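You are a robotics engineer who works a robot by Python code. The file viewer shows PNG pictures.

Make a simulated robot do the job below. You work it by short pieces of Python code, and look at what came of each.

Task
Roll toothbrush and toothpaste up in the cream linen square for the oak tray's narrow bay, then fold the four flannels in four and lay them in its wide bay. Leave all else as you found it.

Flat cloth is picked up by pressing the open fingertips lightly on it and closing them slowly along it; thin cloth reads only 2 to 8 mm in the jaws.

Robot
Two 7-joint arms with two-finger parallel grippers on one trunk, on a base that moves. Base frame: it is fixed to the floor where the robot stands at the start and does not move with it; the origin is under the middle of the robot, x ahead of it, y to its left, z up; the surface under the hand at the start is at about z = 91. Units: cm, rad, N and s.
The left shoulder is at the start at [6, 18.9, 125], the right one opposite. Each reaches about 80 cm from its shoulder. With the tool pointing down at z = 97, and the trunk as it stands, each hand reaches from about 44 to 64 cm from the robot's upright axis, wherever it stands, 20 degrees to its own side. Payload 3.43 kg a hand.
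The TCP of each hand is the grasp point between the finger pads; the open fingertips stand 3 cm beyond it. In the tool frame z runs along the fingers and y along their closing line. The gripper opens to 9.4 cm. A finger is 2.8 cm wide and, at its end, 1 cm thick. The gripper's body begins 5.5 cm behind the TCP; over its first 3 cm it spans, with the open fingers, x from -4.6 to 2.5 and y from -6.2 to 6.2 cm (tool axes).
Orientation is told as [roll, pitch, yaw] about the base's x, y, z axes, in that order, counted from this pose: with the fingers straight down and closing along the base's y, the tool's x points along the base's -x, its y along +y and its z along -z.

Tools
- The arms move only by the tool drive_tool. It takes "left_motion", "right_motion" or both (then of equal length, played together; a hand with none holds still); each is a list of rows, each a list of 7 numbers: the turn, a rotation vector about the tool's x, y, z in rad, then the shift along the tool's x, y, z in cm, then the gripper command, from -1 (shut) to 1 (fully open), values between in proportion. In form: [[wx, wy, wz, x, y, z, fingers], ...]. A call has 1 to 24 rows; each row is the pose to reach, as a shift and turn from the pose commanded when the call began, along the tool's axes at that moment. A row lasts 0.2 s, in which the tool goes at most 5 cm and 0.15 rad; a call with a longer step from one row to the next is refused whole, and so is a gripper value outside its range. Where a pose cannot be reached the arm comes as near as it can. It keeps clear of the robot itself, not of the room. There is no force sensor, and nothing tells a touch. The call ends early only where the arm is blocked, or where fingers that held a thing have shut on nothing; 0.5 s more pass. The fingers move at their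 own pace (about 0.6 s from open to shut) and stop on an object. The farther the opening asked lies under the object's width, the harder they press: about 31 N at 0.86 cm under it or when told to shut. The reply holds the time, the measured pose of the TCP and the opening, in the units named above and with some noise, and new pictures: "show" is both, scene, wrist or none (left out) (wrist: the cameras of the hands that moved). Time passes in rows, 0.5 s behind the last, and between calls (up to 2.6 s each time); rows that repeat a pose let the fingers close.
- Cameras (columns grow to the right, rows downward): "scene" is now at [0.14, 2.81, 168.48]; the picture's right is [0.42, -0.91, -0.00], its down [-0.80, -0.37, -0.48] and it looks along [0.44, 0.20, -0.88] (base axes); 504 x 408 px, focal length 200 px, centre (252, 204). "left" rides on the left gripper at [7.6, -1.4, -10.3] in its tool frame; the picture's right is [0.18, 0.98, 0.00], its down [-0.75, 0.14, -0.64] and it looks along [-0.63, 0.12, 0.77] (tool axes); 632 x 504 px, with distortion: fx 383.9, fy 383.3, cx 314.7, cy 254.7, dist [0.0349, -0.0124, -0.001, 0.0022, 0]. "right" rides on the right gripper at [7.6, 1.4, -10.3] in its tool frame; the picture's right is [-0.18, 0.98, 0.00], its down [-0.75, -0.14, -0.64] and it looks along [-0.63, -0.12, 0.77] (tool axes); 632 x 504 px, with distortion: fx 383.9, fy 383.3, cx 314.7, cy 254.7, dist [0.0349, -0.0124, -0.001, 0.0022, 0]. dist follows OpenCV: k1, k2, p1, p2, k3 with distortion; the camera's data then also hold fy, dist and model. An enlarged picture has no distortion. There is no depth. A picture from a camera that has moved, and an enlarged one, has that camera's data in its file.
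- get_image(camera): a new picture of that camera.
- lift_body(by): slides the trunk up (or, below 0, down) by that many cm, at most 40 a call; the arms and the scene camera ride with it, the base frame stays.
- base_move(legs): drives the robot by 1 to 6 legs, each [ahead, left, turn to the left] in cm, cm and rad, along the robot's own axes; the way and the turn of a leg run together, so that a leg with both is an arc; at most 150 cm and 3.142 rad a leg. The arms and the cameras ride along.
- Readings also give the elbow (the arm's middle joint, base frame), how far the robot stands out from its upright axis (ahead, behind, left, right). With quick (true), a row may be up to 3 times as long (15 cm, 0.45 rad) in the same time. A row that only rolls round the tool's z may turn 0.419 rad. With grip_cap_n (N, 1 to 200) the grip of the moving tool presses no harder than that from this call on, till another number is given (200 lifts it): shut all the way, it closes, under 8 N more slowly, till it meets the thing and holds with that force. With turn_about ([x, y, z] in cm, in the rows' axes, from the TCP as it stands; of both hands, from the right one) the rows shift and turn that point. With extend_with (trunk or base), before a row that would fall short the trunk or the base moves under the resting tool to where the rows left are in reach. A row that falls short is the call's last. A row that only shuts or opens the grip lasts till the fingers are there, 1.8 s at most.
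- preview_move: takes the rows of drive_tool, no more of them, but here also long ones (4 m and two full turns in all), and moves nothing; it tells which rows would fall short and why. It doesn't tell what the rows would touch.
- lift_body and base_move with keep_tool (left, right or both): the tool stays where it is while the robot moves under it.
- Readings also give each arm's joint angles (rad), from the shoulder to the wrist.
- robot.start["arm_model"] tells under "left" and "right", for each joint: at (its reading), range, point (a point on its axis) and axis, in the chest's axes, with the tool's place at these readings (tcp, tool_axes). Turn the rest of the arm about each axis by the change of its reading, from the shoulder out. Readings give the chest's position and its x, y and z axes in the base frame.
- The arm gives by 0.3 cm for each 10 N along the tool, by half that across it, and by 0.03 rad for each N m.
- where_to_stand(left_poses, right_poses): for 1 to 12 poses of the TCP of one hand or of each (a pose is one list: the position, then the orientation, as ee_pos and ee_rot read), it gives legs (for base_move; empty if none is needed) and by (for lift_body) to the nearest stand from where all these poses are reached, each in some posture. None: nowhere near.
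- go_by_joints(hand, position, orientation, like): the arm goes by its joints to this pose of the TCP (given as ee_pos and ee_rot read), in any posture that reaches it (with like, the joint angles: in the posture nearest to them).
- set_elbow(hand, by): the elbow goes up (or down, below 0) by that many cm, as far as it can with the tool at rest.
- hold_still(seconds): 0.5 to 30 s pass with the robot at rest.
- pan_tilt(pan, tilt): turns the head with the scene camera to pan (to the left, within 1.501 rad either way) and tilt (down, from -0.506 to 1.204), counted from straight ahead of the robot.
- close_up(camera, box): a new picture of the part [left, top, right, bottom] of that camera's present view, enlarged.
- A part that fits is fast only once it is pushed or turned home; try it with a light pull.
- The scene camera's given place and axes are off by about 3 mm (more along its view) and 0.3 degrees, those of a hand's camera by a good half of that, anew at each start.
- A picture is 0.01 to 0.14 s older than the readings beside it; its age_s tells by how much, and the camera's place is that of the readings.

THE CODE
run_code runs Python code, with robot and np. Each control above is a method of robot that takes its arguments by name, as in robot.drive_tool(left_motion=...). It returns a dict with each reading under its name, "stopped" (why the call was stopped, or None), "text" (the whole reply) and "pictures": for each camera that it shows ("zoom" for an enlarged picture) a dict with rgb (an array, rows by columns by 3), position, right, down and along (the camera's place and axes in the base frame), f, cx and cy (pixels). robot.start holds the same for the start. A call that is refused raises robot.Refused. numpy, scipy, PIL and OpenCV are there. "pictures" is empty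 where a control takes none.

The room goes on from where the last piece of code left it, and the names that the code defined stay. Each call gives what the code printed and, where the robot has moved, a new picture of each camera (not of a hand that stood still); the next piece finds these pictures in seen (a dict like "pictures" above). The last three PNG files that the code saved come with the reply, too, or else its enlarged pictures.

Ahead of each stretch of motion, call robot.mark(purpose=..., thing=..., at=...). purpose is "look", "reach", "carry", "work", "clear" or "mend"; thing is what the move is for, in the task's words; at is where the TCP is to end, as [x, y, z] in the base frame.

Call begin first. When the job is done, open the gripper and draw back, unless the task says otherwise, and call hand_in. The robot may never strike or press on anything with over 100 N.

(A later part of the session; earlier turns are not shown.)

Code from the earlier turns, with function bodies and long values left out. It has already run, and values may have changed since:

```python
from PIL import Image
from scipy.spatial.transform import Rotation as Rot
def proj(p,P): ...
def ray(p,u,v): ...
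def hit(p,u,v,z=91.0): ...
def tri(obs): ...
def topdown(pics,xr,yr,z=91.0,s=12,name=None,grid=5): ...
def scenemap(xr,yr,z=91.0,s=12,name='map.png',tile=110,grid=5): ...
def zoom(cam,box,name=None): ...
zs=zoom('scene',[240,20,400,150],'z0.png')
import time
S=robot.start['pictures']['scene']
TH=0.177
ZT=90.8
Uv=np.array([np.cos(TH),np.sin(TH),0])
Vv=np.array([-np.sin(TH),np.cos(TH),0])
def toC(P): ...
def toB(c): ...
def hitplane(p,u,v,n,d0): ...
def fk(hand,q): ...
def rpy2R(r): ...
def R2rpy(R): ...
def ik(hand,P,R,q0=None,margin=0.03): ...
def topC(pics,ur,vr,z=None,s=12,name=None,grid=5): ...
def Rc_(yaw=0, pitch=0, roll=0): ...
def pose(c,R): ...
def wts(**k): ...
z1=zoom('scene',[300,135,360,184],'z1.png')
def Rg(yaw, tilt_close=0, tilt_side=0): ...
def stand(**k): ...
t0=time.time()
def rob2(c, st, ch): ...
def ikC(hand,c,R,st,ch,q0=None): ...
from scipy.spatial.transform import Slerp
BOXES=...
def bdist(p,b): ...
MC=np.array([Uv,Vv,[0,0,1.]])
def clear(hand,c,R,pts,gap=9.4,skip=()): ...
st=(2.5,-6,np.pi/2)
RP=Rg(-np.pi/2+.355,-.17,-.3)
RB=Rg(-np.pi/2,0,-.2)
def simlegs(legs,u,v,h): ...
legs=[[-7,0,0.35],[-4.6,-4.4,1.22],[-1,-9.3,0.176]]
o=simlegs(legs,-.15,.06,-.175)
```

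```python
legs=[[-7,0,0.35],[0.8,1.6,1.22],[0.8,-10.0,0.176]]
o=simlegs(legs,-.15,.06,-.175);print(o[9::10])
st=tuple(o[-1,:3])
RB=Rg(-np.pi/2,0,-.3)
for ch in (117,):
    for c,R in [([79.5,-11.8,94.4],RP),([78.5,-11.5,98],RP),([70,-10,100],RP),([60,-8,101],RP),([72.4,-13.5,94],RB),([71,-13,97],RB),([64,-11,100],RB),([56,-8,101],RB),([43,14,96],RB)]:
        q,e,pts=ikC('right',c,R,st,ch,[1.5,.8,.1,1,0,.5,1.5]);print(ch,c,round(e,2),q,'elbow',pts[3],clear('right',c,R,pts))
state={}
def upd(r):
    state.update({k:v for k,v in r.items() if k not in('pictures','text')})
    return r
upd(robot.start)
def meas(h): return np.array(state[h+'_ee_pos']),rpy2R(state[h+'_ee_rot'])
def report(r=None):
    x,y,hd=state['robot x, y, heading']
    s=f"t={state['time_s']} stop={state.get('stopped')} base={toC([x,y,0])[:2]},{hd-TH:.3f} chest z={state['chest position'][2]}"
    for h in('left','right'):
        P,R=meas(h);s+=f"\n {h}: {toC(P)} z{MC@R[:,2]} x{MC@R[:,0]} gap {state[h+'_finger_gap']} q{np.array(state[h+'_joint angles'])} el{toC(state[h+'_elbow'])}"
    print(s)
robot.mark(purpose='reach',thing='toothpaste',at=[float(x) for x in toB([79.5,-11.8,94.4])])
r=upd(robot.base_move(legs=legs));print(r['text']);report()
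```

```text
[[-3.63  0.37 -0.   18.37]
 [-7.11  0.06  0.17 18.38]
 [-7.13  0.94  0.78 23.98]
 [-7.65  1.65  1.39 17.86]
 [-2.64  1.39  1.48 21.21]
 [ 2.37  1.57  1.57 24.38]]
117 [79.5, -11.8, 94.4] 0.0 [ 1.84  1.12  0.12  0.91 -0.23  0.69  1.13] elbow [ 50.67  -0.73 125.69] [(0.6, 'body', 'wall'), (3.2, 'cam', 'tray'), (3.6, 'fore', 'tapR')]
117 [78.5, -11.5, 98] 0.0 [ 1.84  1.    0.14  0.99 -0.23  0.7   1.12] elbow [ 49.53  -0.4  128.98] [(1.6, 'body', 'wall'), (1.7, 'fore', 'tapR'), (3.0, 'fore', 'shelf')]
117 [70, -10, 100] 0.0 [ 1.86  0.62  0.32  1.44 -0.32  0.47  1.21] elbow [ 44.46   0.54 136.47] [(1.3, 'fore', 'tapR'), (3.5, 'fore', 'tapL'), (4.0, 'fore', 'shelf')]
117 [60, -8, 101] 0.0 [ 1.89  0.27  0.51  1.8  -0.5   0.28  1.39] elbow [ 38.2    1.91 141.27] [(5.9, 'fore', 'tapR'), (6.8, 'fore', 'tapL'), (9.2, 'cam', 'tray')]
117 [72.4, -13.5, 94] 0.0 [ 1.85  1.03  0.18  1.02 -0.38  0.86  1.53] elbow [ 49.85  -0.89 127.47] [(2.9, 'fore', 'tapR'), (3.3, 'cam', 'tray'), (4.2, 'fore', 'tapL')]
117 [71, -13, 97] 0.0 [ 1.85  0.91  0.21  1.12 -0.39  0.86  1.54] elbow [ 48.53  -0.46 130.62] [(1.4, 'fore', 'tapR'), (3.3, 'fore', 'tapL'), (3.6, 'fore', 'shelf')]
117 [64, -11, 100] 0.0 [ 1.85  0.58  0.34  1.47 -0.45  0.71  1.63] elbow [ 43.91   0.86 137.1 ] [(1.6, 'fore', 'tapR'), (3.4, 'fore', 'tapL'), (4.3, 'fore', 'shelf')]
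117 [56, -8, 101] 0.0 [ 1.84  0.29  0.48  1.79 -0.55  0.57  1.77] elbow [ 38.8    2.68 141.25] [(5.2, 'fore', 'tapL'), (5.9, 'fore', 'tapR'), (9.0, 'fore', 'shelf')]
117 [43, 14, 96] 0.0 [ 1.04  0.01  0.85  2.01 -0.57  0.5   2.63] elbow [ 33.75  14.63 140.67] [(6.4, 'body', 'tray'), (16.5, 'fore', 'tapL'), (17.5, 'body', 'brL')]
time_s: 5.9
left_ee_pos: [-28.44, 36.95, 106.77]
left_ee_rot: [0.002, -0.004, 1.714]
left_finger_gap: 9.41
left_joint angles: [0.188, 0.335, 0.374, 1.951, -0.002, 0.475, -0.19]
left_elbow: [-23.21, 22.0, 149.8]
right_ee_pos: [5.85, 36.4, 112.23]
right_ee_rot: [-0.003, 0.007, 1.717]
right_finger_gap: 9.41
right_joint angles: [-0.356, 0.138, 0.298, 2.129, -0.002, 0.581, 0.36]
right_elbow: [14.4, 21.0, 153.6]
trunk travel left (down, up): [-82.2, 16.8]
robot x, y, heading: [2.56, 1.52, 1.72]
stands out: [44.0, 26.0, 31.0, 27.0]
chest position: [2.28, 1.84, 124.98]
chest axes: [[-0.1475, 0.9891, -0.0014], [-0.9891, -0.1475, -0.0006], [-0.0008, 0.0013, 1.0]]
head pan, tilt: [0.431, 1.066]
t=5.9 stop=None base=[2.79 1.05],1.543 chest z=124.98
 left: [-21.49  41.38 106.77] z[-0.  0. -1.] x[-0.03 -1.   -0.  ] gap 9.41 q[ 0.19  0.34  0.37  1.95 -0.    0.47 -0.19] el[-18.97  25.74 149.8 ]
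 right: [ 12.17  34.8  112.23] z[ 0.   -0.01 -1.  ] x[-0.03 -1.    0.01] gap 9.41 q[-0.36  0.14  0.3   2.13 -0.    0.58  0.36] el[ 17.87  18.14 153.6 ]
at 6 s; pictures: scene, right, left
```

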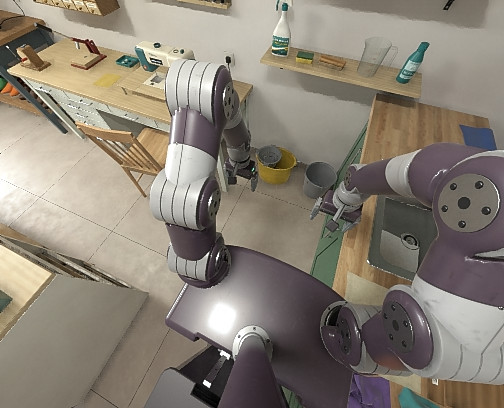

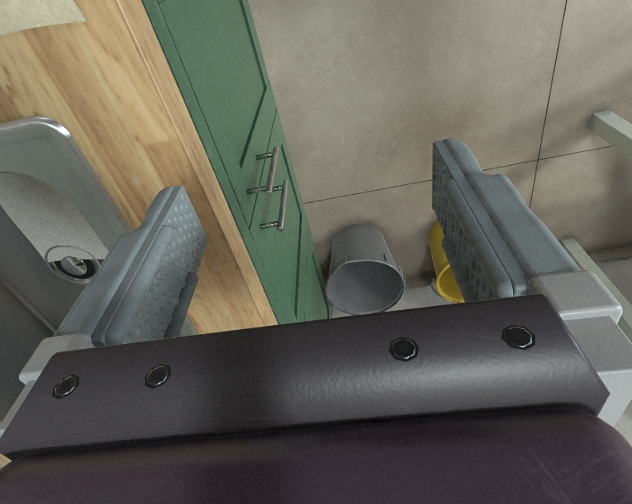

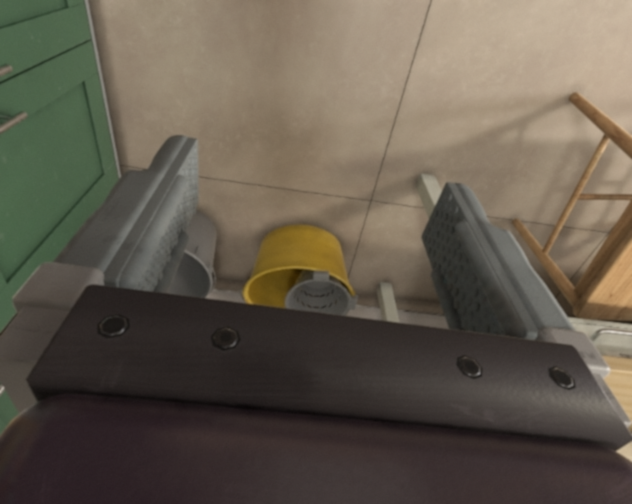

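```python
robot.mark(purpose='look',thing='toothpaste',at=[float(x) for x in state['right_ee_pos']])
r=upd(robot.pan_tilt(pan=-1.45,tilt=0.95))
robot.mark(purpose='reach',thing='toothpaste',at=[float(x) for x in toB([79.5,-11.8,94.4])])
r=upd(robot.lift_body(by=-7));report()
def scenemapC(ur,vr,z=None,s=12,name='map.png',tile=100,grid=5):
    z=ZT if z is None else z
    p=robot.get_image(camera='scene')['pictures']['scene']
    C=np.array([toB([x,y,z]) for x in ur for y in vr]);uv,_=proj(p,C)
    l,t=np.maximum(uv.min(0)-2,0);r,b=np.minimum(uv.max(0)+2,[504,408])
    pics=[p];w=tile;h=tile*408/504
    nx=max(1,int(np.ceil((r-l)/(w-4))));ny=max(1,int(np.ceil((b-t)/(h-4))))
    for i in range(nx):
        for j in range(ny):
            x0=min(l+i*(w-4),504-w);y0=min(t+j*(h-4),408-h)
            pics.append(zoom('scene',[x0,y0,x0+w,y0+h]))
    raw=topC(pics,ur,vr,z,s,name,grid)
    return pics,raw
pics1,raw1=scenemapC((20,95),(-42,42),s=13)
```

```text
t=9.5 stop=None base=[2.78 1.05],1.543 chest z=117.97
 left: [-21.41  41.3   99.91] z[-0.    0.01 -1.  ] x[-0.03 -1.   -0.01] gap 9.41 q[ 0.19  0.33  0.38  1.95 -0.    0.48 -0.19] el[-18.88  25.63 142.8 ]
 right: [ 12.13  34.78 105.28] z[ 0.   -0.01 -1.  ] x[-0.03 -1.    0.01] gap 9.41 q[-0.36  0.14  0.3   2.13 -0.    0.58  0.36] el[ 17.76  18.07 146.59]
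at 10 s; pictures: scene, right, left, map.png
```

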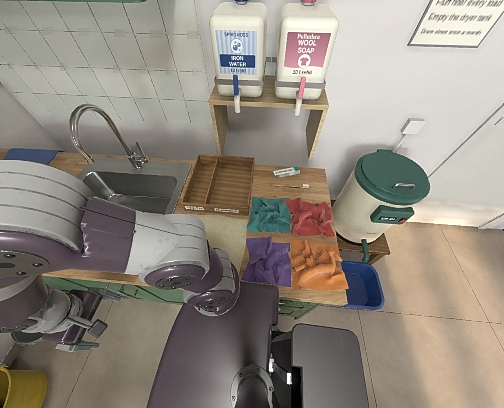

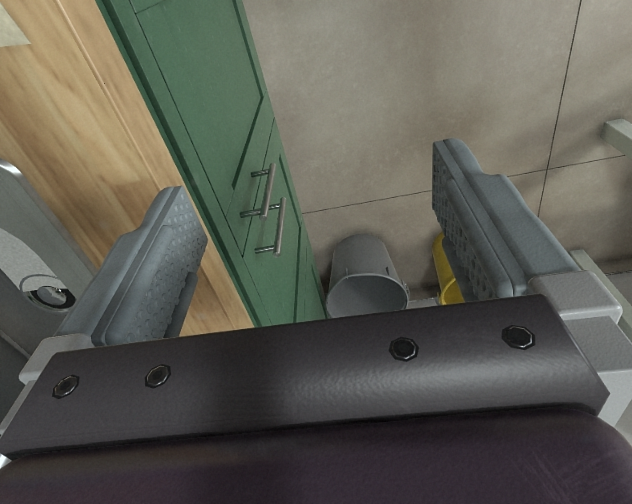

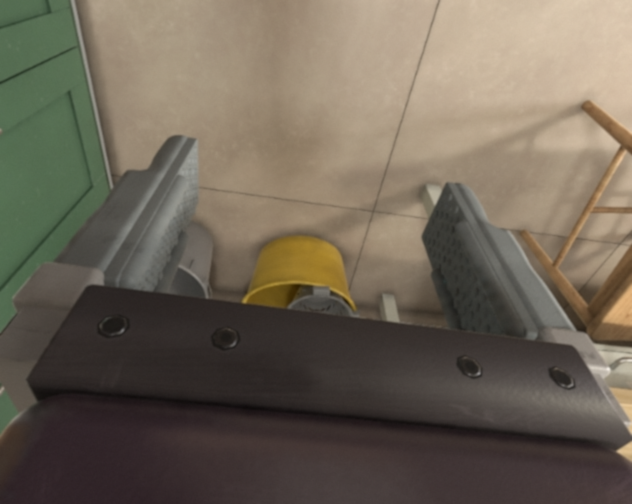

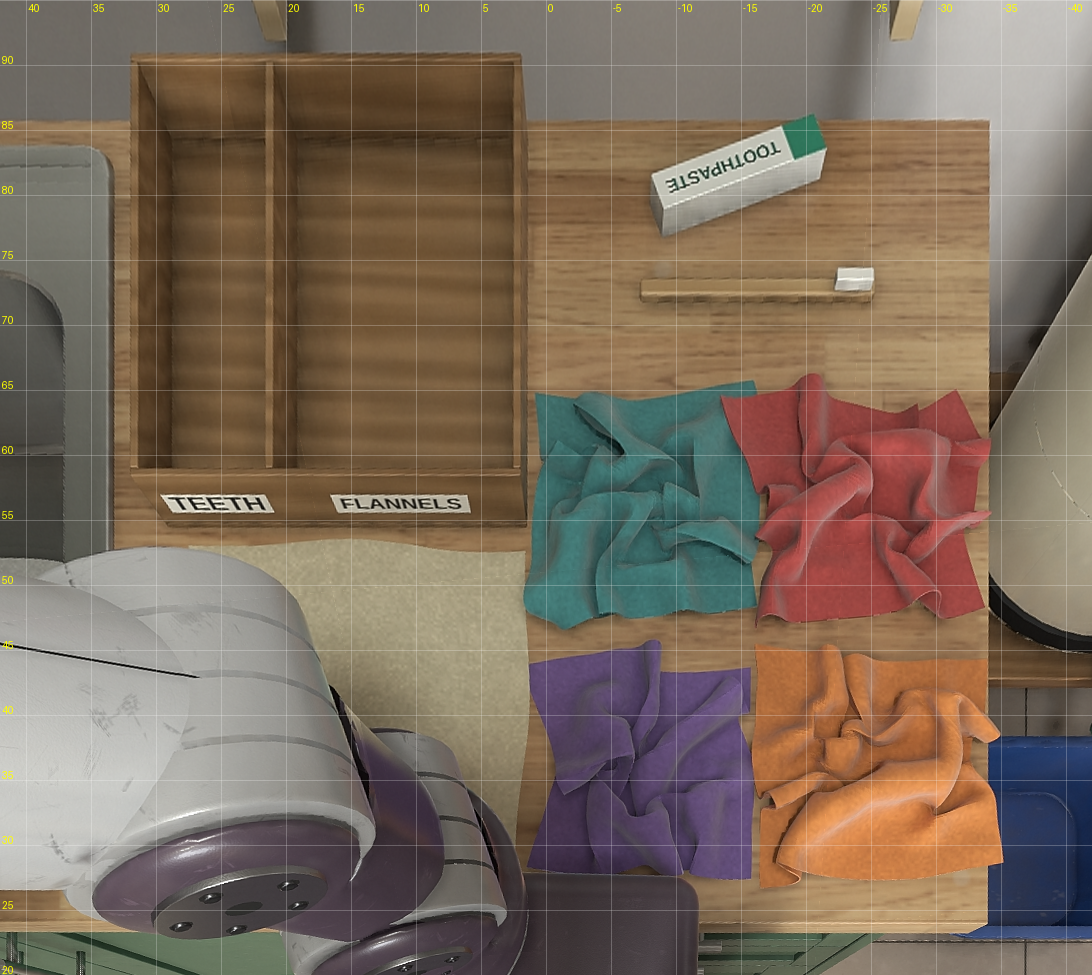

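```python
zs2=zoom('scene',[200,60,340,173],'z0.png')
zf=zoom('scene',[240,190,355,296],'z1.png')
```

```text
at 10 s; pictures: z0.png, z1.png
```

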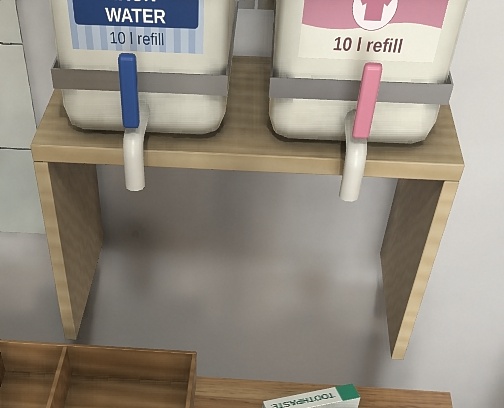

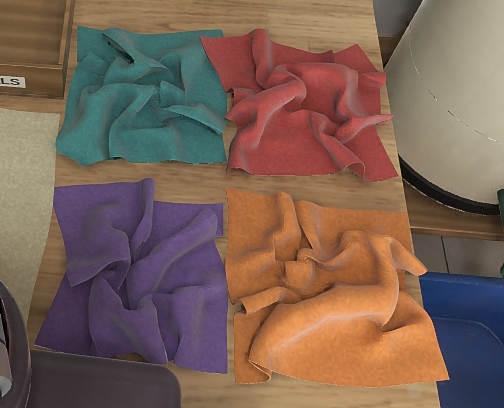

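```python
for n,a,b in [('tapL',(155,208),(135,189)),('tapR',(337,236),(349,199)),('brR',(344,380),(398,359)),('brL',(70,335),(70,338)),('shelfR',(442,213),(464,166)),('shelfL',(72,163),(32,147))]:
    X,e=tri([(zs,*a),(zs2,*b)]);print(n,toC(X),e)
cmd={};grip={'left':1.0,'right':1.0}
def sync(hands=('left','right')):
    for h in hands: cmd[h]=meas(h)
sync()
def G(gap): return float(np.clip(gap/9.4*2-1,-1,1))
def dense(h,wps,rnd=3.0):
    # waypoints: (counter point or None, R or None, grip or None); returns dense samples with rounded corners
    P=[cmd[h][0]];Rs=[cmd[h][1]];g=[grip[h]]
    for w in wps:
        P.append(P[-1] if w[0] is None else toB(w[0]));Rs.append(Rs[-1] if w[1] is None else w[1]);g.append(g[-1] if len(w)<3 or w[2] is None else w[2])
    return np.array(P),Rs,np.array(g)
def plan(W,v=3.5,w=0.13,sm=0.6,gs=0.7,minrows=None):
    # W: {hand: waypoints}, equal in number. Common timing; corners are smoothed over about sm rows.
    D={h:dense(h,W[h]) for h in W};n=len(next(iter(W.values())))
    vs=np.broadcast_to(v,(n,));T=[0]
    for i in range(n):
        t=1e-3 if minrows is None else max(1e-3,np.broadcast_to(minrows,(n,))[i])
        for h,(P,Rs,g) in D.items():
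            t=max(t,np.linalg.norm(P[i+1]-P[i])/vs[i],Rot.from_matrix(Rs[i].T@Rs[i+1]).magnitude()/w,abs(g[i+1]-g[i])/gs)
        T.append(T[-1]+t)
    T=np.array(T);pad=sm;N=max(1,int(np.ceil(T[-1]+2*pad-1e-6)))
    ts=np.linspace(-pad,T[-1]+pad,N+1)[1:];out={}
    for h,(P,Rs,g) in D.items():
        sl=Slerp(T,Rot.from_matrix(np.array(Rs)));rows=[]
        for t in ts:
            tt=np.clip(t+np.linspace(-sm,sm,9),0,T[-1])
            rows.append((np.array([np.interp(tt,T,P[:,k]).mean() for k in range(3)]),sl(tt).mean().as_matrix(),float(np.interp(tt,T,g).mean())))
        out[h]=rows
    return out
def torows(h,seq):
    P0,Rr=cmd[h]
    return [[float(x) for x in np.r_[Rot.from_matrix(Rr.T@R).as_rotvec(),Rr.T@(P-P0),np.clip(g,-1,1)]] for P,R,g in seq]
def play(pl,**kw):
    N=len(next(iter(pl.values())));k=int(np.ceil(N/24));edges=np.linspace(0,N,k+1).round().astype(int)
    for a,b in zip(edges[:-1],edges[1:]):
        r=upd(robot.drive_tool(**{h+'_motion':torows(h,pl[h][a:b]) for h in pl},**kw))
        for h in pl: cmd[h]=pl[h][b-1][:2];grip[h]=pl[h][b-1][2]
        if r['stopped']:
            print('STOPPED',r['text']);sync(pl.keys());return r
    for h in pl: print(h,N,'rows; err',MC@(meas(h)[0]-cmd[h][0]),'rot',round(Rot.from_matrix(meas(h)[1].T@cmd[h][1]).magnitude(),3),'gap',state[h+'_finger_gap'])
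    return r
def prev(pl):
    N=len(next(iter(pl.values())));idx=np.unique(np.linspace(0,N-1,min(N,24)).round().astype(int))
    r=robot.preview_move(**{h+'_motion':torows(h,[pl[h][i] for i in idx]) for h in pl});print(N,'rows:',r['text'])
def mark(p,thing,c): robot.mark(purpose=p,thing=thing,at=[float(x) for x in toB(c)])
pl=plan({'right':[([30,32,106],Rg(0.75)),([45,20,105],Rg(-0.1,0,-.1)),([56,2,103],Rg(-0.9,-.1,-.25)),([66,-8,101],RP,G(5))]},v=4.5,w=0.14)
prev(pl)
```

```text
tapL [ 86.26   8.79 118.18] [array([-0.2,  0.8]), array([ 0.1, -0.9])]
tapR [ 84.93 -14.89 118.96] [array([-0.1,  0.2]), array([ 0.1, -0.3])]
brR [ 93.43 -27.73  89.69] [array([-0. ,  0.5]), array([-0.1, -0.6])]
brL [89.02 20.03 93.16] [array([ 0.2, -1.9]), array([0.1, 2.1])]
shelfR [100.02 -30.33 115.39] [array([-0.6,  0.7]), array([ 0.4, -0.9])]
shelfL [ 92.48  21.76 119.07] [array([-0.1,  0.3]), array([ 0. , -0.5])]
23 rows: every row is in reach
at 10 s; pictures: scene
```

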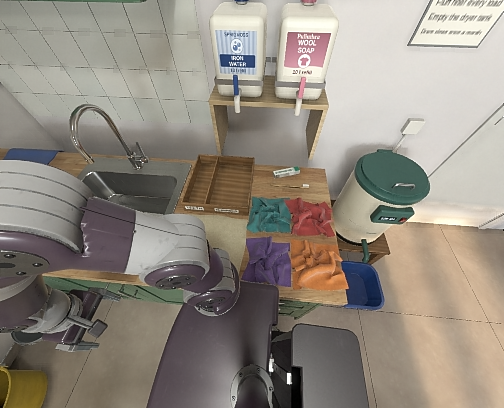

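```python
p=pics1[0]
print('wall foot',toC(hit(p,440,222,0)),toC(hit(p,500,230,0)))
mark('reach','toothpaste',[79.5,-11.8,94.4])
pl=plan({'right':[([30,32,106],Rg(0.75)),([45,20,105],Rg(-0.1,0,-.1)),([57,4,104],Rg(-0.85,-.1,-.25)),([70,-8,101],RP,G(5))]},v=4.5,w=0.14)
for P,R,g in pl['right'][::3]:
    q,e,pts=ikC('right',toC(P),R,(2.79,1.05,1.543),118,[1.5,.8,.1,1,0,.5,1.5]);print(toC(P),round(e,2),clear('right',toC(P),R,pts))
r=play(pl);report()
```

```text
wall foot [ 120.92 -171.33    0.  ] [ 117.05 -222.18    0.  ]
[ 13.43  34.57 105.33] 0.0 [(34.9, 'fore', 'tapL'), (38.0, 'body', 'tray'), (40.8, 'fore', 'shelf')]
[ 22.62  33.15 105.7 ] 0.0 [(28.8, 'body', 'tray'), (31.0, 'fore', 'tapL'), (37.1, 'fore', 'shelf')]
[ 31.48  30.82 105.9 ] 0.0 [(21.3, 'body', 'tray'), (27.6, 'fore', 'tapL'), (29.5, 'body', 'brL')]
[ 38.68  25.05 105.42] 0.0 [(17.4, 'body', 'tray'), (21.8, 'body', 'brL'), (21.8, 'fore', 'tapL')]
[ 45.77  18.93 104.93] 0.0 [(14.2, 'fore', 'tapL'), (14.3, 'body', 'tray'), (16.4, 'body', 'brL')]
[ 52.12  10.51 104.41] 0.0 [(7.6, 'fore', 'tapL'), (8.0, 'body', 'brL'), (12.6, 'body', 'tray')]
[ 59.2    1.97 103.49] 0.0 [(3.1, 'fore', 'tapL'), (8.3, 'body', 'brL'), (8.9, 'fore', 'shelf')]
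[ 68.66  -6.76 101.31] 0.0 [(1.8, 'fore', 'tapL'), (2.6, 'fore', 'tapR'), (3.8, 'fore', 'shelf')]
right 23 rows; err [ 0.14 -0.08 -0.02] rot 0.005 gap 5.02
t=15.2 stop=None base=[2.78 1.05],1.543 chest z=117.99
 left: [-21.33  41.27  99.84] z[-0.    0.01 -1.  ] x[-0.03 -1.   -0.01] gap 9.41 q[ 0.19  0.33  0.38  1.94 -0.    0.48 -0.19] el[-18.97  25.73 142.7 ]
 right: [ 70.14  -8.08 100.98] z[ 0.25 -0.22 -0.94] x[-0.29  0.91 -0.29] gap 5.02 q[ 1.78  0.58  0.34  1.47 -0.35  0.46  1.3 ] el[ 44.59   1.16 137.99]
at 15 s; pictures: scene, right
```

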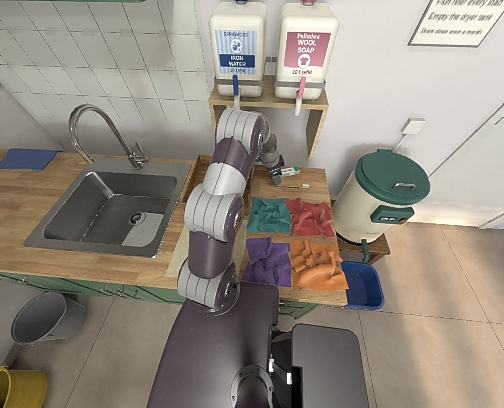

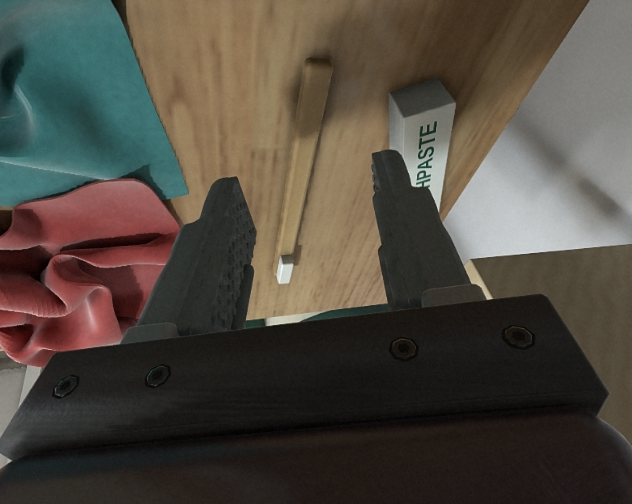

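```python
Rc1=seen['right']
for n,a,b in [('paste near-bottom',(100,171),(390,103)),('paste near top',(108,146),(402,117)),('paste far top',(98,112),(455,102)),('brush end near',(64,220),(303,66)),('brush end far',(68,206),(333,67))]:
    X,e=tri([(z1,*a),(Rc1,*b)]);print(n,toC(X),e)
zh=zoom('right',[270,30,480,197],'z0.png')
# finger tips
for uv in [(236,178),(222,179),(373,153),(396,151)]:
    d=ray(Rc1,*uv);P,R=meas('right');o=R.T@(Rc1['position']-P);dd=R.T@d
    print(uv,o+dd*(3-o[2])/dd[2])
```

```text
paste near-bottom [76.57 -8.96 91.33] [array([ 1.4, -1.6]), array([-1.3, -2. ])]
paste near top [76.7  -8.82 93.07] [array([-1.1,  1.2]), array([1.1, 1.3])]
paste far top [79.33 -7.94 93.06] [array([-0.9,  1.3]), array([1.2, 1.1])]
brush end near [71.51 -7.13 91.81] [array([-1. ,  0.5]), array([0.6, 1.3])]
brush end far [73.09 -7.3  91.37] [array([-0.6,  0.3]), array([0.3, 0.7])]
(236, 178) [ 1.17 -2.88  3.  ]
(222, 179) [ 1.23 -3.43  3.  ]
(373, 153) [1.22 2.37 3.  ]
(396, 151) [1.14 3.2  3.  ]
at 15 s; pictures: z0.png
```

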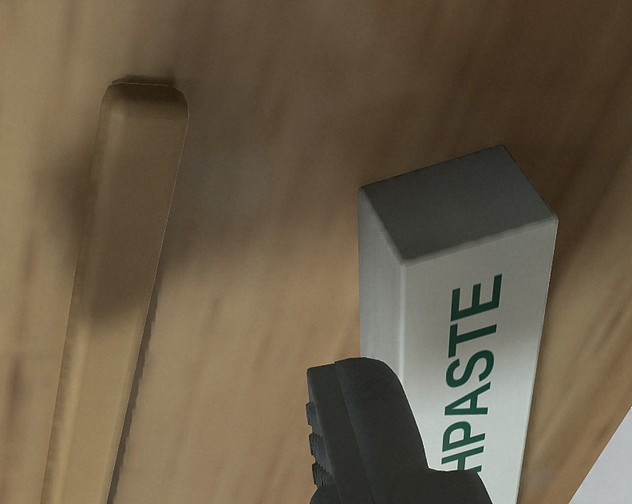

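```python
def tip(c,R): return np.array(c,float)-3*(MC@R[:,2])   # TCP for a wanted finger-tip point
RP=Rg(-np.pi/2+.356,-.07,-.25)
gp=tip([79.9,-13.4,91.85],RP);print(gp)
pl=plan({'right':[(gp+[-2.0,1.2,4.2],RP,G(5)),(gp+[0,0,2.2],RP),(gp,RP)]},v=[3,2,1.3])
prev(pl)
q,e,pts=ikC('right',gp,RP,(2.79,1.05,1.543),118,state['right_joint angles']);print(e,q,pts[3],pts[5])
```

```text
[ 79.45 -12.78  94.75]
8 rows: every row is in reach
0.0001970368311142943 [ 1.81  1.23  0.05  0.8  -0.21  0.87  1.08] [ 51.94  -1.84 124.69] [ 76.37  -8.51 114.56]
at 15 s; pictures: scene
```

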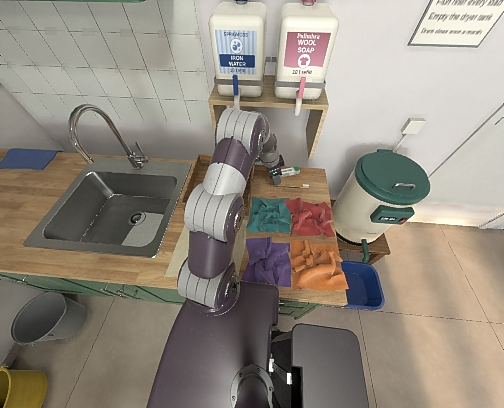

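```python
sync(['right'])
pl=plan({'right':[(gp+[-2.0,1.2,4.2],RP,G(5)),(gp+[0,0,2.4],RP),(gp,RP)]},v=[3,2,1.3])
r=play(pl)
def setgrip(gs,rows=1,**kw):
    pl={h:[(cmd[h][0],cmd[h][1],grip[h]+(g-grip[h])*(i+1)/rows) for i in range(rows)] for h,g in gs.items()}
    return play(pl,**kw)
if np.linalg.norm(meas('right')[0]-cmd['right'][0])<0.45:
    Image.fromarray(robot.get_image(camera='right')['pictures']['right']['rgb']).save('a.png')
    r=setgrip({'right':-1},grip_cap_n=8)
report()
```

```text
right 8 rows; err [-0.03 -0.06  0.04] rot 0.007 gap 5.02
right 1 rows; err [-0.01 -0.06  0.06] rot 0.005 gap 2.78
t=19.2 stop=None base=[2.78 1.05],1.543 chest z=118.0
 left: [-21.32  41.26  99.84] z[-0.    0.01 -1.  ] x[-0.03 -1.   -0.01] gap 9.41 q[ 0.19  0.33  0.38  1.94 -0.    0.48 -0.19] el[-18.97  25.73 142.7 ]
 right: [ 79.44 -12.84  94.81] z[ 0.15 -0.21 -0.97] x[-0.32  0.91 -0.25] gap 2.78 q[ 1.81  1.23  0.06  0.78 -0.22  0.89  1.08] el[ 51.7   -1.63 124.49]
at 19 s; pictures: scene, right, a.png
```

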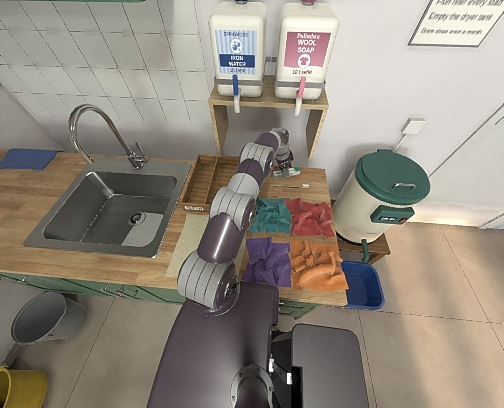

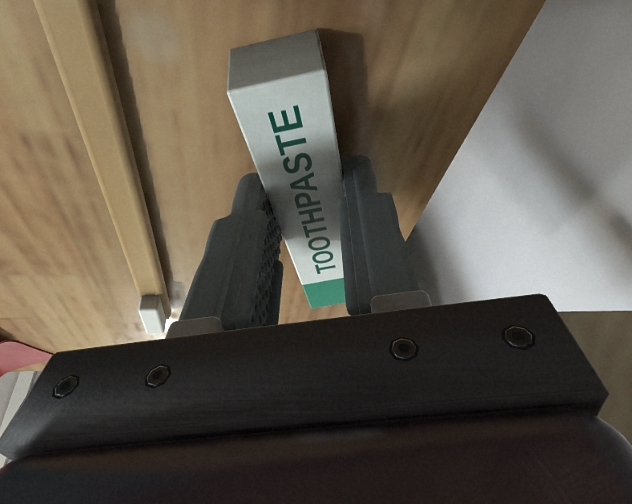

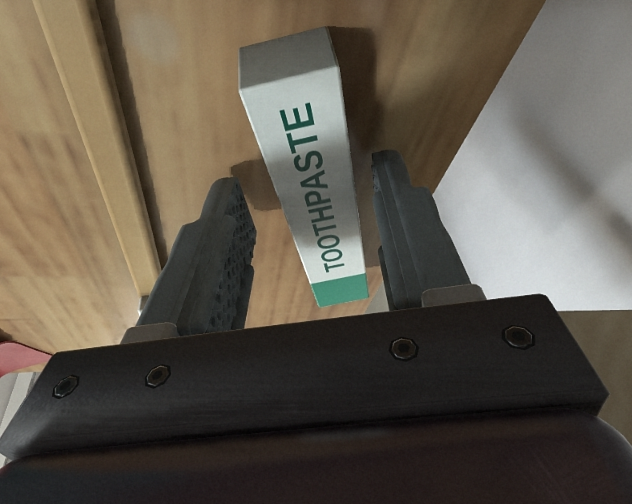

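```python
RL=Rg(-np.pi/2,0,-.25)
pp=tip([38.5,15.1,92.1],RL);print(pp)
mark('carry','toothpaste',pp)
pl=plan({'right':[(gp+[-1,0.3,3.2],RP),([68,-10,101.5],RP),([51,-2,102.5],Rg(-np.pi/2+.2,-.03,-.25)),([41,12,100.5],RL),(pp+[0,0,2.2],RL)]},v=[2.5,4,4.5,4.5,3])
prev(pl)
q,e,pts=ikC('right',pp,RL,(2.79,1.05,1.543),118,[1.04,0.01,0.85,2.01,-0.57,0.5,2.63]);print(e,q,pts[3],pts[5])
```

```text
[38.5  15.84 95.01]
16 rows: every row is in reach
3.337307470662005e-05 [ 0.82 -0.04  0.95  2.06 -0.52  0.39  2.79] [ 32.45  15.57 140.92] [ 38.5   20.9  114.87]
at 19 s; pictures: scene
```

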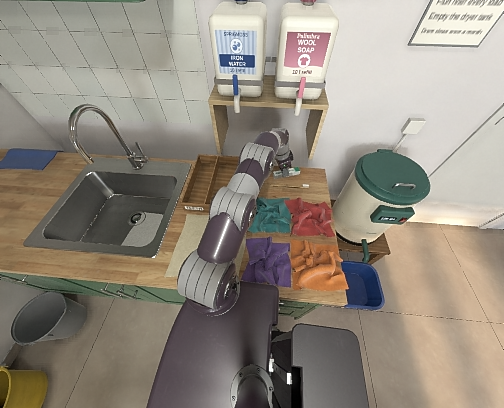

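```python
_rows=robot.preview_move
r=play(pl);report()
Rc2=r['pictures']['right'] if 'right' in r['pictures'] else robot.get_image(camera='right')['pictures']['right']
topC([Rc2],(20,60),(-10,35),s=16,name='a.png');
```

```text
right 16 rows; err [ 0.01 -0.01 -0.07] rot 0.003 gap 2.78
t=23.4 stop=None base=[2.78 1.05],1.543 chest z=117.89
 left: [-21.4   41.35  99.79] z[-0.  0. -1.] x[-0.03 -1.   -0.  ] gap 9.41 q[ 0.19  0.33  0.38  1.94 -0.    0.48 -0.19] el[-18.97  25.73 142.7 ]
 right: [38.51 15.84 97.14] z[-0.   -0.25 -0.97] x[ 0.    0.97 -0.25] gap 2.78 q[ 0.84 -0.02  0.79  2.18 -0.5   0.41  2.75] el[ 31.77  15.17 142.88]
at 23 s; pictures: scene, right, a.png
```

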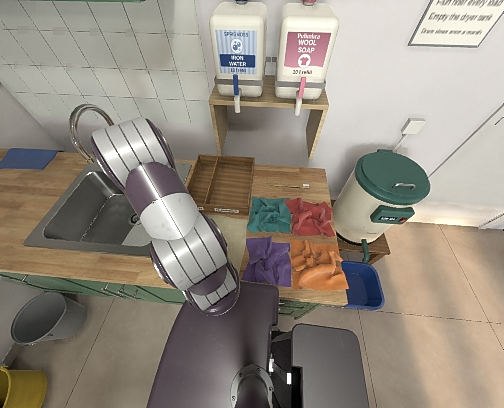

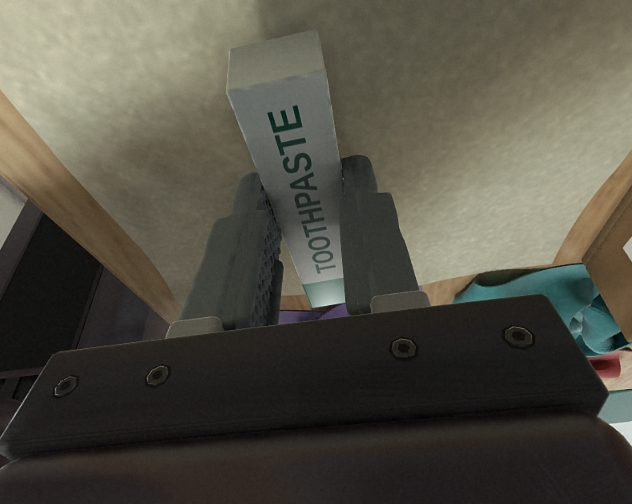

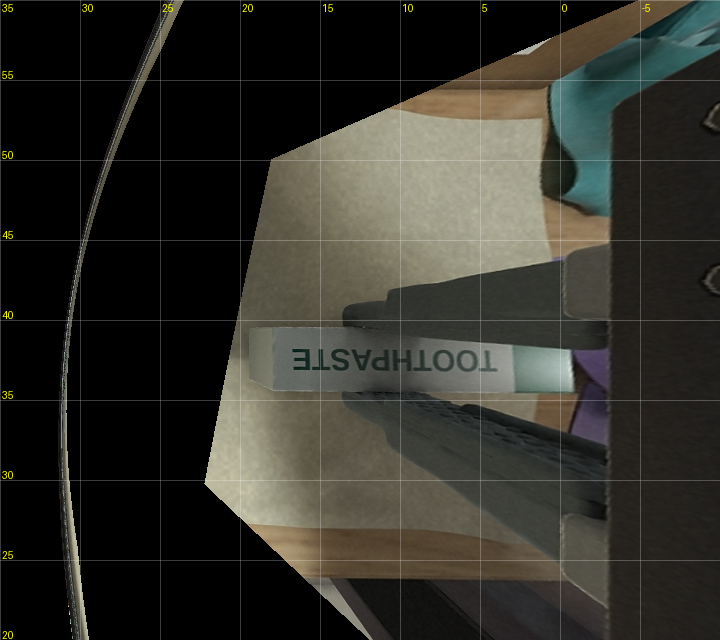

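```python
r=play(plan({'right':[(pp,RL)]},v=1.2))
mark('clear','toothpaste',pp+[0,0,4])
r=setgrip({'right':G(4.4)})
Image.fromarray(robot.get_image(camera='right')['pictures']['right']['rgb']).save('a.png')
RB=Rg(-np.pi/2,0,-.12)
gb=tip([72.3,-8.7,91.1],RB)
mark('reach','toothbrush',gb)
pl=plan({'right':[(pp+[0.3,0,4.2],RL),([44,9,101.5],Rg(-np.pi/2,0,-.2)),([54,-3,102],Rg(-np.pi/2,0,-.15)),([68,-8.3,100],RB,G(3.2)),(gb+[0,0,2.2],RB)]},v=[3,4.5,4.5,4.5,3])
prev(pl)
r=play(pl,grip_cap_n=25);report()
```

```text
right 4 rows; err [-0.05 -0.02  0.04] rot 0.003 gap 2.75
right 1 rows; err [-0.02 -0.03 -0.17] rot 0.005 gap 4.35
14 rows: every row is in reach
right 14 rows; err [ 0.01 -0.01 -0.03] rot 0.006 gap 3.33
t=28.5 stop=None base=[2.78 1.05],1.543 chest z=117.9
 left: [-21.36  41.26  99.83] z[-0.    0.01 -1.  ] x[-0.03 -1.   -0.01] gap 9.41 q[ 0.19  0.33  0.38  1.94  0.    0.48 -0.19] el[-18.97  25.73 142.7 ]
 right: [72.31 -8.35 96.25] z[ 0.   -0.13 -0.99] x[ 0.    0.99 -0.13] gap 3.33 q[ 1.78  0.94  0.19  1.11 -0.16  0.87  1.43] el[ 49.52  -0.22 130.9 ]
at 28 s; pictures: scene, right, a.png
```

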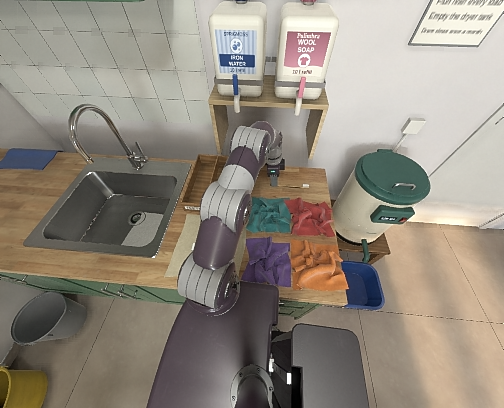

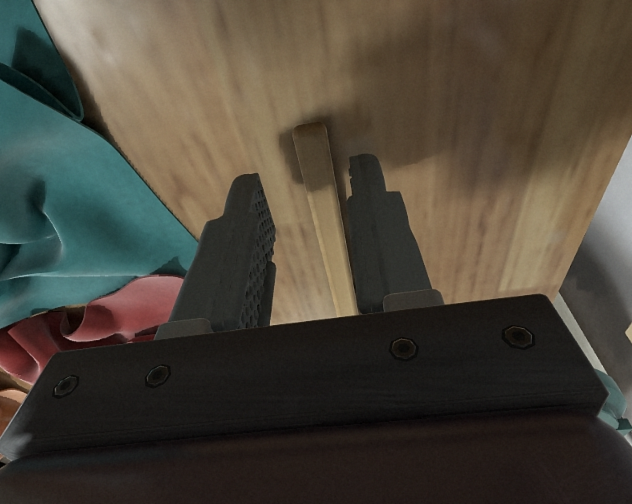

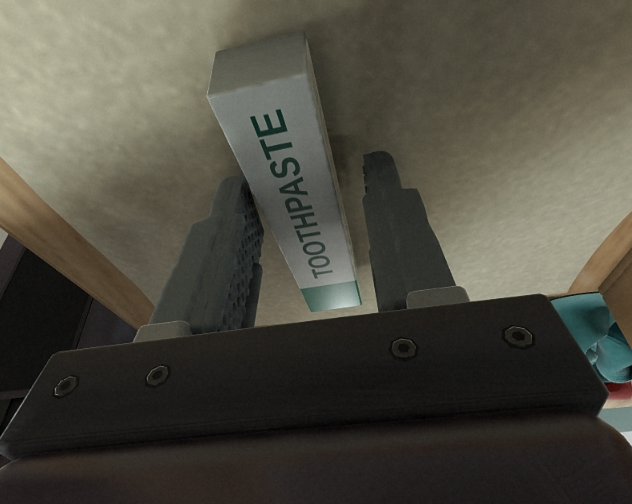

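```python
Rc3=seen['right']
print([toC(hit(Rc3,*uv,91.55)) for uv in [(293,128),(325,124),(335,316),(358,314)]])
sync(['right'])
r=play(plan({'right':[(gb,RB)]},v=1.2))
r=setgrip({'right':-1},grip_cap_n=22)
report()
```

```text
[array([71.81, -6.79, 91.55]), array([73.06, -6.87, 91.55]), array([ 71.5 , -20.04,  91.55]), array([ 72.96, -20.14,  91.55])]
right 4 rows; err [-0.01 -0.05  0.01] rot 0.003 gap 3.33
right 1 rows; err [-0.03 -0.07  0.04] rot 0.006 gap 1.31
t=31.2 stop=None base=[2.78 1.05],1.543 chest z=117.89
 left: [-21.33  41.25  99.84] z[-0.    0.01 -1.  ] x[-0.03 -1.   -0.01] gap 9.41 q[ 0.19  0.33  0.38  1.94 -0.    0.48 -0.19] el[-18.97  25.73 142.7 ]
 right: [72.27 -8.41 94.12] z[-0.01 -0.12 -0.99] x[ 0.    0.99 -0.12] gap 1.31 q[ 1.79  0.99  0.2   1.09 -0.15  0.85  1.43] el[ 50.01  -0.42 129.51]
at 31 s; pictures: scene, right
```

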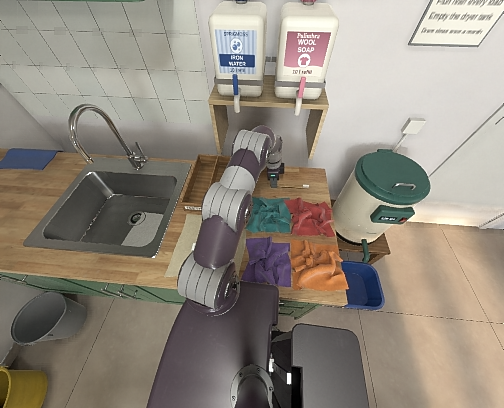

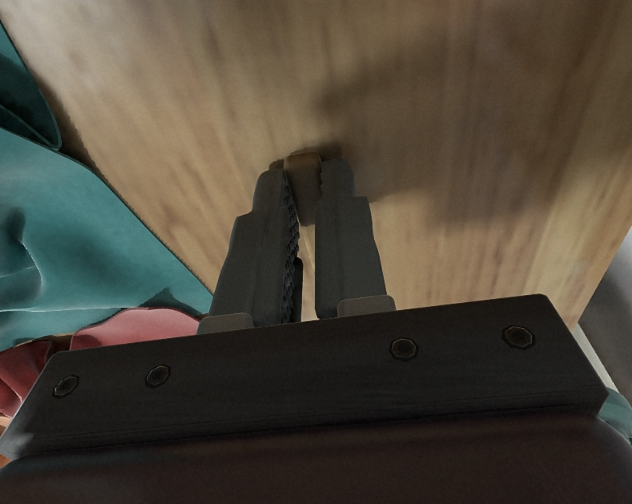

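```python
pb=tip([35.9,22.3,91.5],RB)
mark('carry','toothbrush',pb)
pl=plan({'right':[(gb+[-.5,0,3.5],RB),([65,-7,102],RB),([50,3,103],RB),([38,19,101.5],RB),(pb+[0,0,3.6],RB)]},v=[2.2,3.5,4.5,4.5,3])
r0=robot.preview_move(right_motion=torows('right',pl['right']));print(r0['text'])
if 'every row' in r0['text']:
    r=play(pl);report()
```

```text
every row is in reach
right 16 rows; err [-0.24  0.04  0.15] rot 0.003 gap 1.31
t=34.9 stop=None base=[2.78 1.05],1.543 chest z=117.96
 left: [-21.41  41.36  99.77] z[-0.  0. -1.] x[-0.03 -1.   -0.  ] gap 9.41 q[ 0.19  0.32  0.41  1.93 -0.    0.48 -0.19] el[-18.89  25.64 142.72]
 right: [35.66 22.7  98.23] z[-0.   -0.12 -0.99] x[ 0.    0.99 -0.12] gap 1.31 q[ 0.62  0.04  0.64  2.22 -0.21  0.34  2.69] el[ 29.7   17.24 144.09]
at 35 s; pictures: scene, right
```

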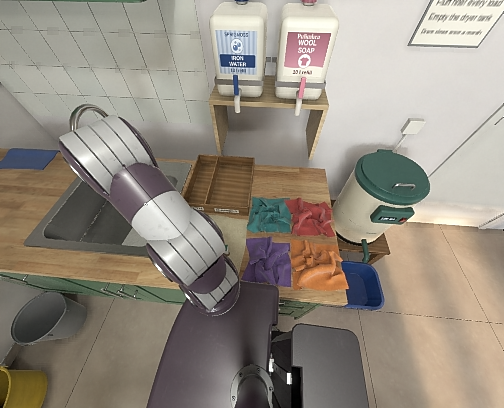

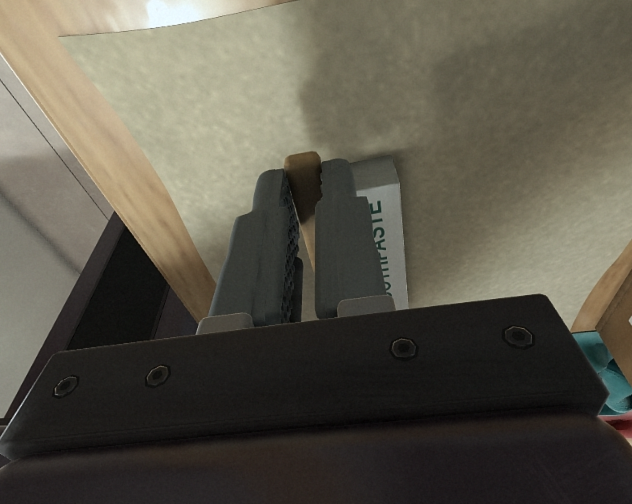

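```python
Rc4=seen['right']
zh=zoom('right',[260,120,460,320],'z0.png')
for z in (93.1,93.4): print(z,[toC(hit(Rc4,*uv,z)) for uv in [(399,182),(408,308),(357,190)]])
print([toC(hit(Rc4,*uv,91.1)) for uv in [(391,156),(353,164),(58,37),(300,1),(212,310)]])
```

```text
93.1 [array([39.22, 20.51, 93.1 ]), array([39.51, 10.39, 93.1 ]), array([37.3 , 20.45, 93.1 ])]
93.4 [array([39.18, 20.74, 93.4 ]), array([39.46, 10.84, 93.4 ]), array([37.3 , 20.68, 93.4 ])]
[array([39.17, 20.61, 91.1 ]), array([37.3 , 20.53, 91.1 ]), array([26.91, 28.31, 91.1 ]), array([36.17, 27.75, 91.1 ]), array([25.83, 10.25, 91.1 ])]
at 35 s; pictures: z0.png
```

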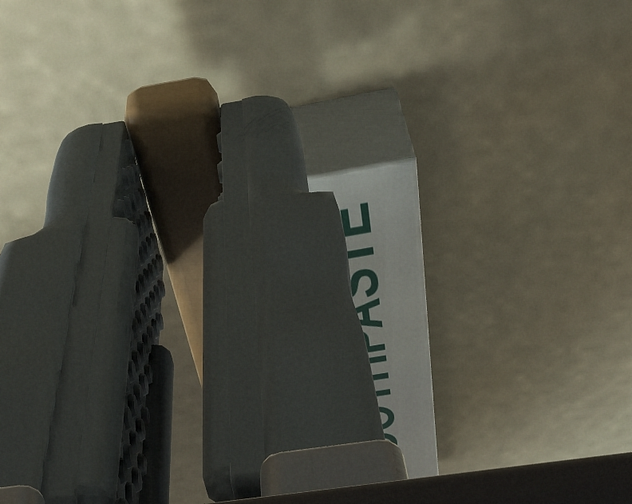

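```python
sync(['right'])
pb=tip([35.45,22.7,91.55],RB)
mark('carry','toothbrush',pb)
r=play(plan({'right':[(pb+[-.1,0,1.5],RB),(pb,RB)]},v=1.3))
mark('clear','toothbrush',[33,27,108])
r=setgrip({'right':G(2.6)})
Image.fromarray(robot.get_image(camera='right')['pictures']['right']['rgb']).save('a.png')
for st2 in [(-4,12,0),(-2,12,0),(-6,10,0)]:
  for ch in (120,125):
    print(st2,ch)
    for h,c,R in [('left',[27.5,26,94],Rg(-np.pi/2)),('right',[27.5,4,94],Rg(np.pi/2)),('left',[52,26,94],Rg(-np.pi/2)),('right',[52,4,94],Rg(np.pi/2)),('left',[40,26,120],Rg(-np.pi/2)),('right',[50,4,120],Rg(np.pi/2))]:
        q,e,pts=ikC(h,c,R,st2,ch);print('  ',h,c,round(e,2),q)
```

```text
right 5 rows; err [ 0.14 -0.    0.06] rot 0.003 gap 1.31
right 1 rows; err [ 0.14 -0.11  0.01] rot 0.004 gap 2.59
(-4, 12, 0) 120
   left [27.5, 26, 94] 0.0 [-0.19  0.35  0.62  2.09  0.01  0.08 -1.39]
   right [27.5, 4, 94] 0.0 [-0.4   0.41  0.55  2.07  0.    0.12 -1.17]
   left [52, 26, 94] 0.0 [-0.1   1.    0.16  1.23  0.    0.76 -1.48]
   right [52, 4, 94] 0.0 [-0.21  1.06  0.1   1.2  -0.    0.79 -1.36]
   left [40, 26, 120] 2.33 [-0.13  0.35 -0.22  1.98  0.    0.93 -1.45]
   right [50, 4, 120] 4.6 [-0.22  0.6  -0.22  1.62 -0.    0.93 -1.35]
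(-4, 12, 0) 125
   left [27.5, 26, 94] 0.0 [-0.19  0.43  0.8   1.91 -0.6  -0.   -0.79]
   right [27.5, 4, 94] 0.0 [-0.4   0.56  0.6   1.98 -0.76  0.   -0.4 ]
   left [52, 26, 94] 0.0 [-0.1   1.12  0.16  1.17  0.    0.69 -1.48]
   right [52, 4, 94] 0.0 [-0.21  1.18  0.1   1.15 -0.    0.72 -1.36]
   left [40, 26, 120] 0.12 [-0.13  0.47 -0.21  1.95  0.    0.93 -1.45]
   right [50, 4, 120] 2.85 [-0.22  0.7  -0.22  1.6  -0.    0.93 -1.35]
(-2, 12, 0) 120
   left [27.5, 26, 94] 0.0 [-0.2   0.38  0.54  2.22 -0.59 -0.   -0.78]
   right [27.5, 4, 94] 0.0 [-0.43  0.57  0.27  2.31 -0.75 -0.   -0.39]
   left [52, 26, 94] 0.0 [-0.1   0.93  0.2   1.32  0.    0.69 -1.47]
   right [52, 4, 94] 0.0 [-0.22  0.98  0.14  1.3  -0.    0.72 -1.35]
   left [40, 26, 120] 2.02 [-0.13  0.3  -0.22  2.04  0.    0.93 -1.44]
   right [50, 4, 120] 4.13 [-0.23  0.55 -0.22  1.69 -0.    0.93 -1.34]
(-2, 12, 0) 125
   left [27.5, 26, 94] 0.0 [-0.2   0.47  0.73  2.03 -0.01 -0.09 -1.36]
   right [27.5, 4, 94] 0.0 [-0.43  0.42  0.81  1.91 -0.75 -0.   -0.39]
   left [52, 26, 94] 0.0 [-0.1   1.05  0.21  1.27  0.    0.62 -1.47]
   right [52, 4, 94] 0.0 [-0.22  1.1   0.15  1.25 -0.    0.65 -1.35]
   left [40, 26, 120] 0.0 [-0.13  0.22  0.17  1.82  0.    0.93 -1.44]
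   right [50, 4, 120] 2.31 [-0.23  0.66 -0.22  1.66 -0.    0.93 -1.34]
(-6, 10, 0) 120
   left [27.5, 26, 94] 0.0 [-0.1   0.39  0.58  2.05  0.    0.12 -1.47]
   right [27.5, 4, 94] 0.0 [-0.44  0.47  0.5   1.99  0.    0.19 -1.13]
   left [52, 26, 94] 0.0 [-0.05  1.08  0.11  1.13  0.    0.83 -1.52]
   right [52, 4, 94] 0.0 [-0.24  1.16  0.04  1.06 -0.    0.88 -1.33]
   left [40, 26, 120] 2.64 [-0.07  0.39 -0.22  1.92  0.    0.93 -1.5 ]
   right [50, 4, 120] 5.22 [-0.25  0.65 -0.22  1.54 -0.    0.93 -1.32]
(-6, 10, 0) 125
   left [27.5, 26, 94] 0.0 [-0.1   0.56  0.61  1.97 -0.64 -0.   -0.83]
   right [27.5, 4, 94] 0.0 [-0.44  0.61  0.55  1.91  0.    0.08 -1.13]
   left [52, 26, 94] 0.0 [-0.05  1.2   0.11  1.07  0.    0.76 -1.52]
   right [52, 4, 94] 0.0 [-0.24  1.28  0.03  1.   -0.    0.83 -1.33]
   left [40, 26, 120] 0.52 [-0.07  0.51 -0.22  1.9   0.    0.93 -1.5 ]
   right [50, 4, 120] 3.55 [-0.25  0.75 -0.22  1.52 -0.    0.93 -1.32]
at 38 s; pictures: scene, right, a.png
```

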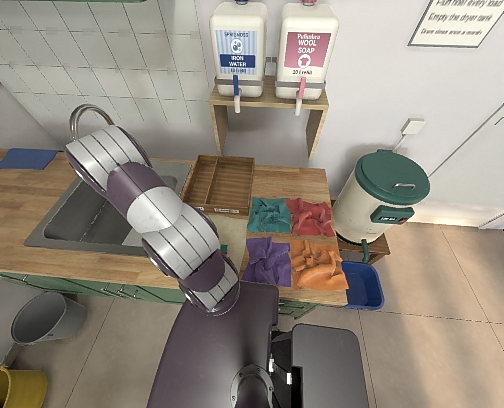

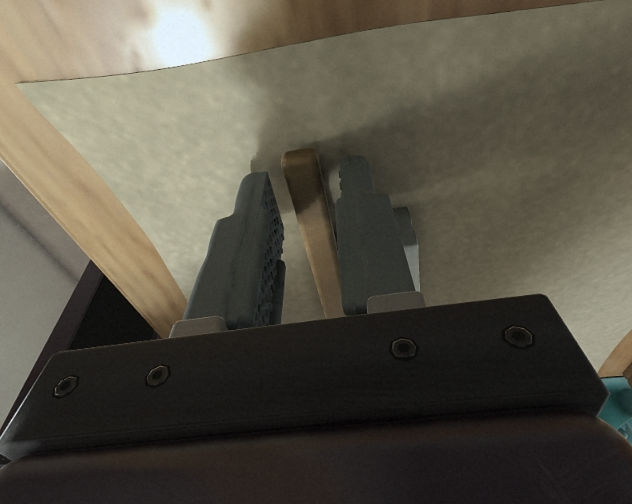

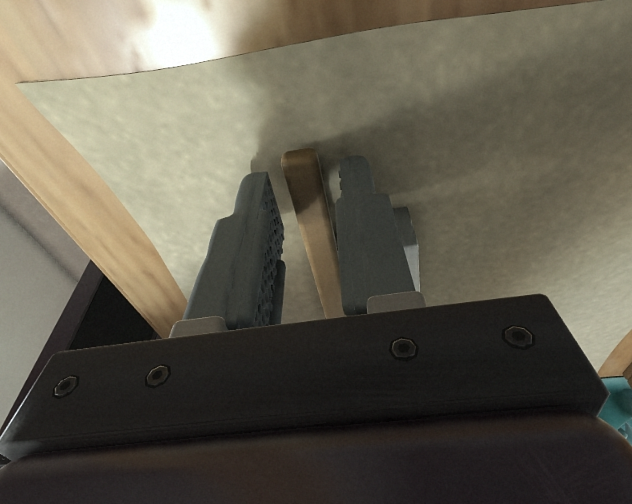

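```python
mark('clear','toothbrush',[35.5,23,104.5])
r=upd(robot.lift_body(by=10))
legs=[[0.5,10,-0.15],[2.0,-4.0,-1.22],[3.5,0.5,-0.173]]
from scipy.optimize import fsolve
def fit(x): 
    L=[[1.0,10,-0.15],[x[0],x[1],-1.22],[5.0,0.3,-0.173]];o=simlegs(L,2.79,1.05,1.543);return L,o
x=fsolve(lambda x:fit(x)[1][-1,:2]-[-2.5,8],[0,0]);legs,o=fit(x);print(legs);print(o[9::10], o[:,3].max())
mark('reach','cream linen square',[28,4,100])
r=upd(robot.base_move(legs=[[float(a) for a in l] for l in legs]))
mark('look','cream linen square',toC(state['right_ee_pos']))
r=upd(robot.pan_tilt(pan=0,tilt=1.05));sync();report()
pics2,raw2=scenemapC((20,70),(-38,38),s=14)
```

```text
[[1.0, 10, -0.15], [np.float64(2.8503378963619377), np.float64(3.473537822648886), -1.22], [5.0, 0.3, -0.173]]
[[-2.17  1.87  1.47 21.98]
 [-7.05  3.07  1.39 18.5 ]
 [-7.91  5.11  0.78 23.2 ]
 [-7.45  7.27  0.17 18.01]
 [-4.99  7.74  0.09 18.83]
 [-2.5   8.   -0.   19.5 ]] 25.05448107623644
t=46.5 stop=None base=[-2.09  8.08],0.014 chest z=127.98
 left: [ 36.35  34.02 109.81] z[ 0.  0. -1.] x[-1.   -0.01 -0.  ] gap 9.41 q[ 0.19  0.34  0.37  1.95 -0.    0.47 -0.19] el[ 20.88  30.9  152.8 ]
 right: [ 20.48 -23.72 104.58] z[-0.12 -0.   -0.99] x[ 0.99  0.04 -0.12] gap 2.59 q[ 0.61  0.12  0.76  2.13 -0.29  0.24  2.79] el[ 17.   -19.7  151.29]
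at 47 s; pictures: scene, right, left, map.png
```

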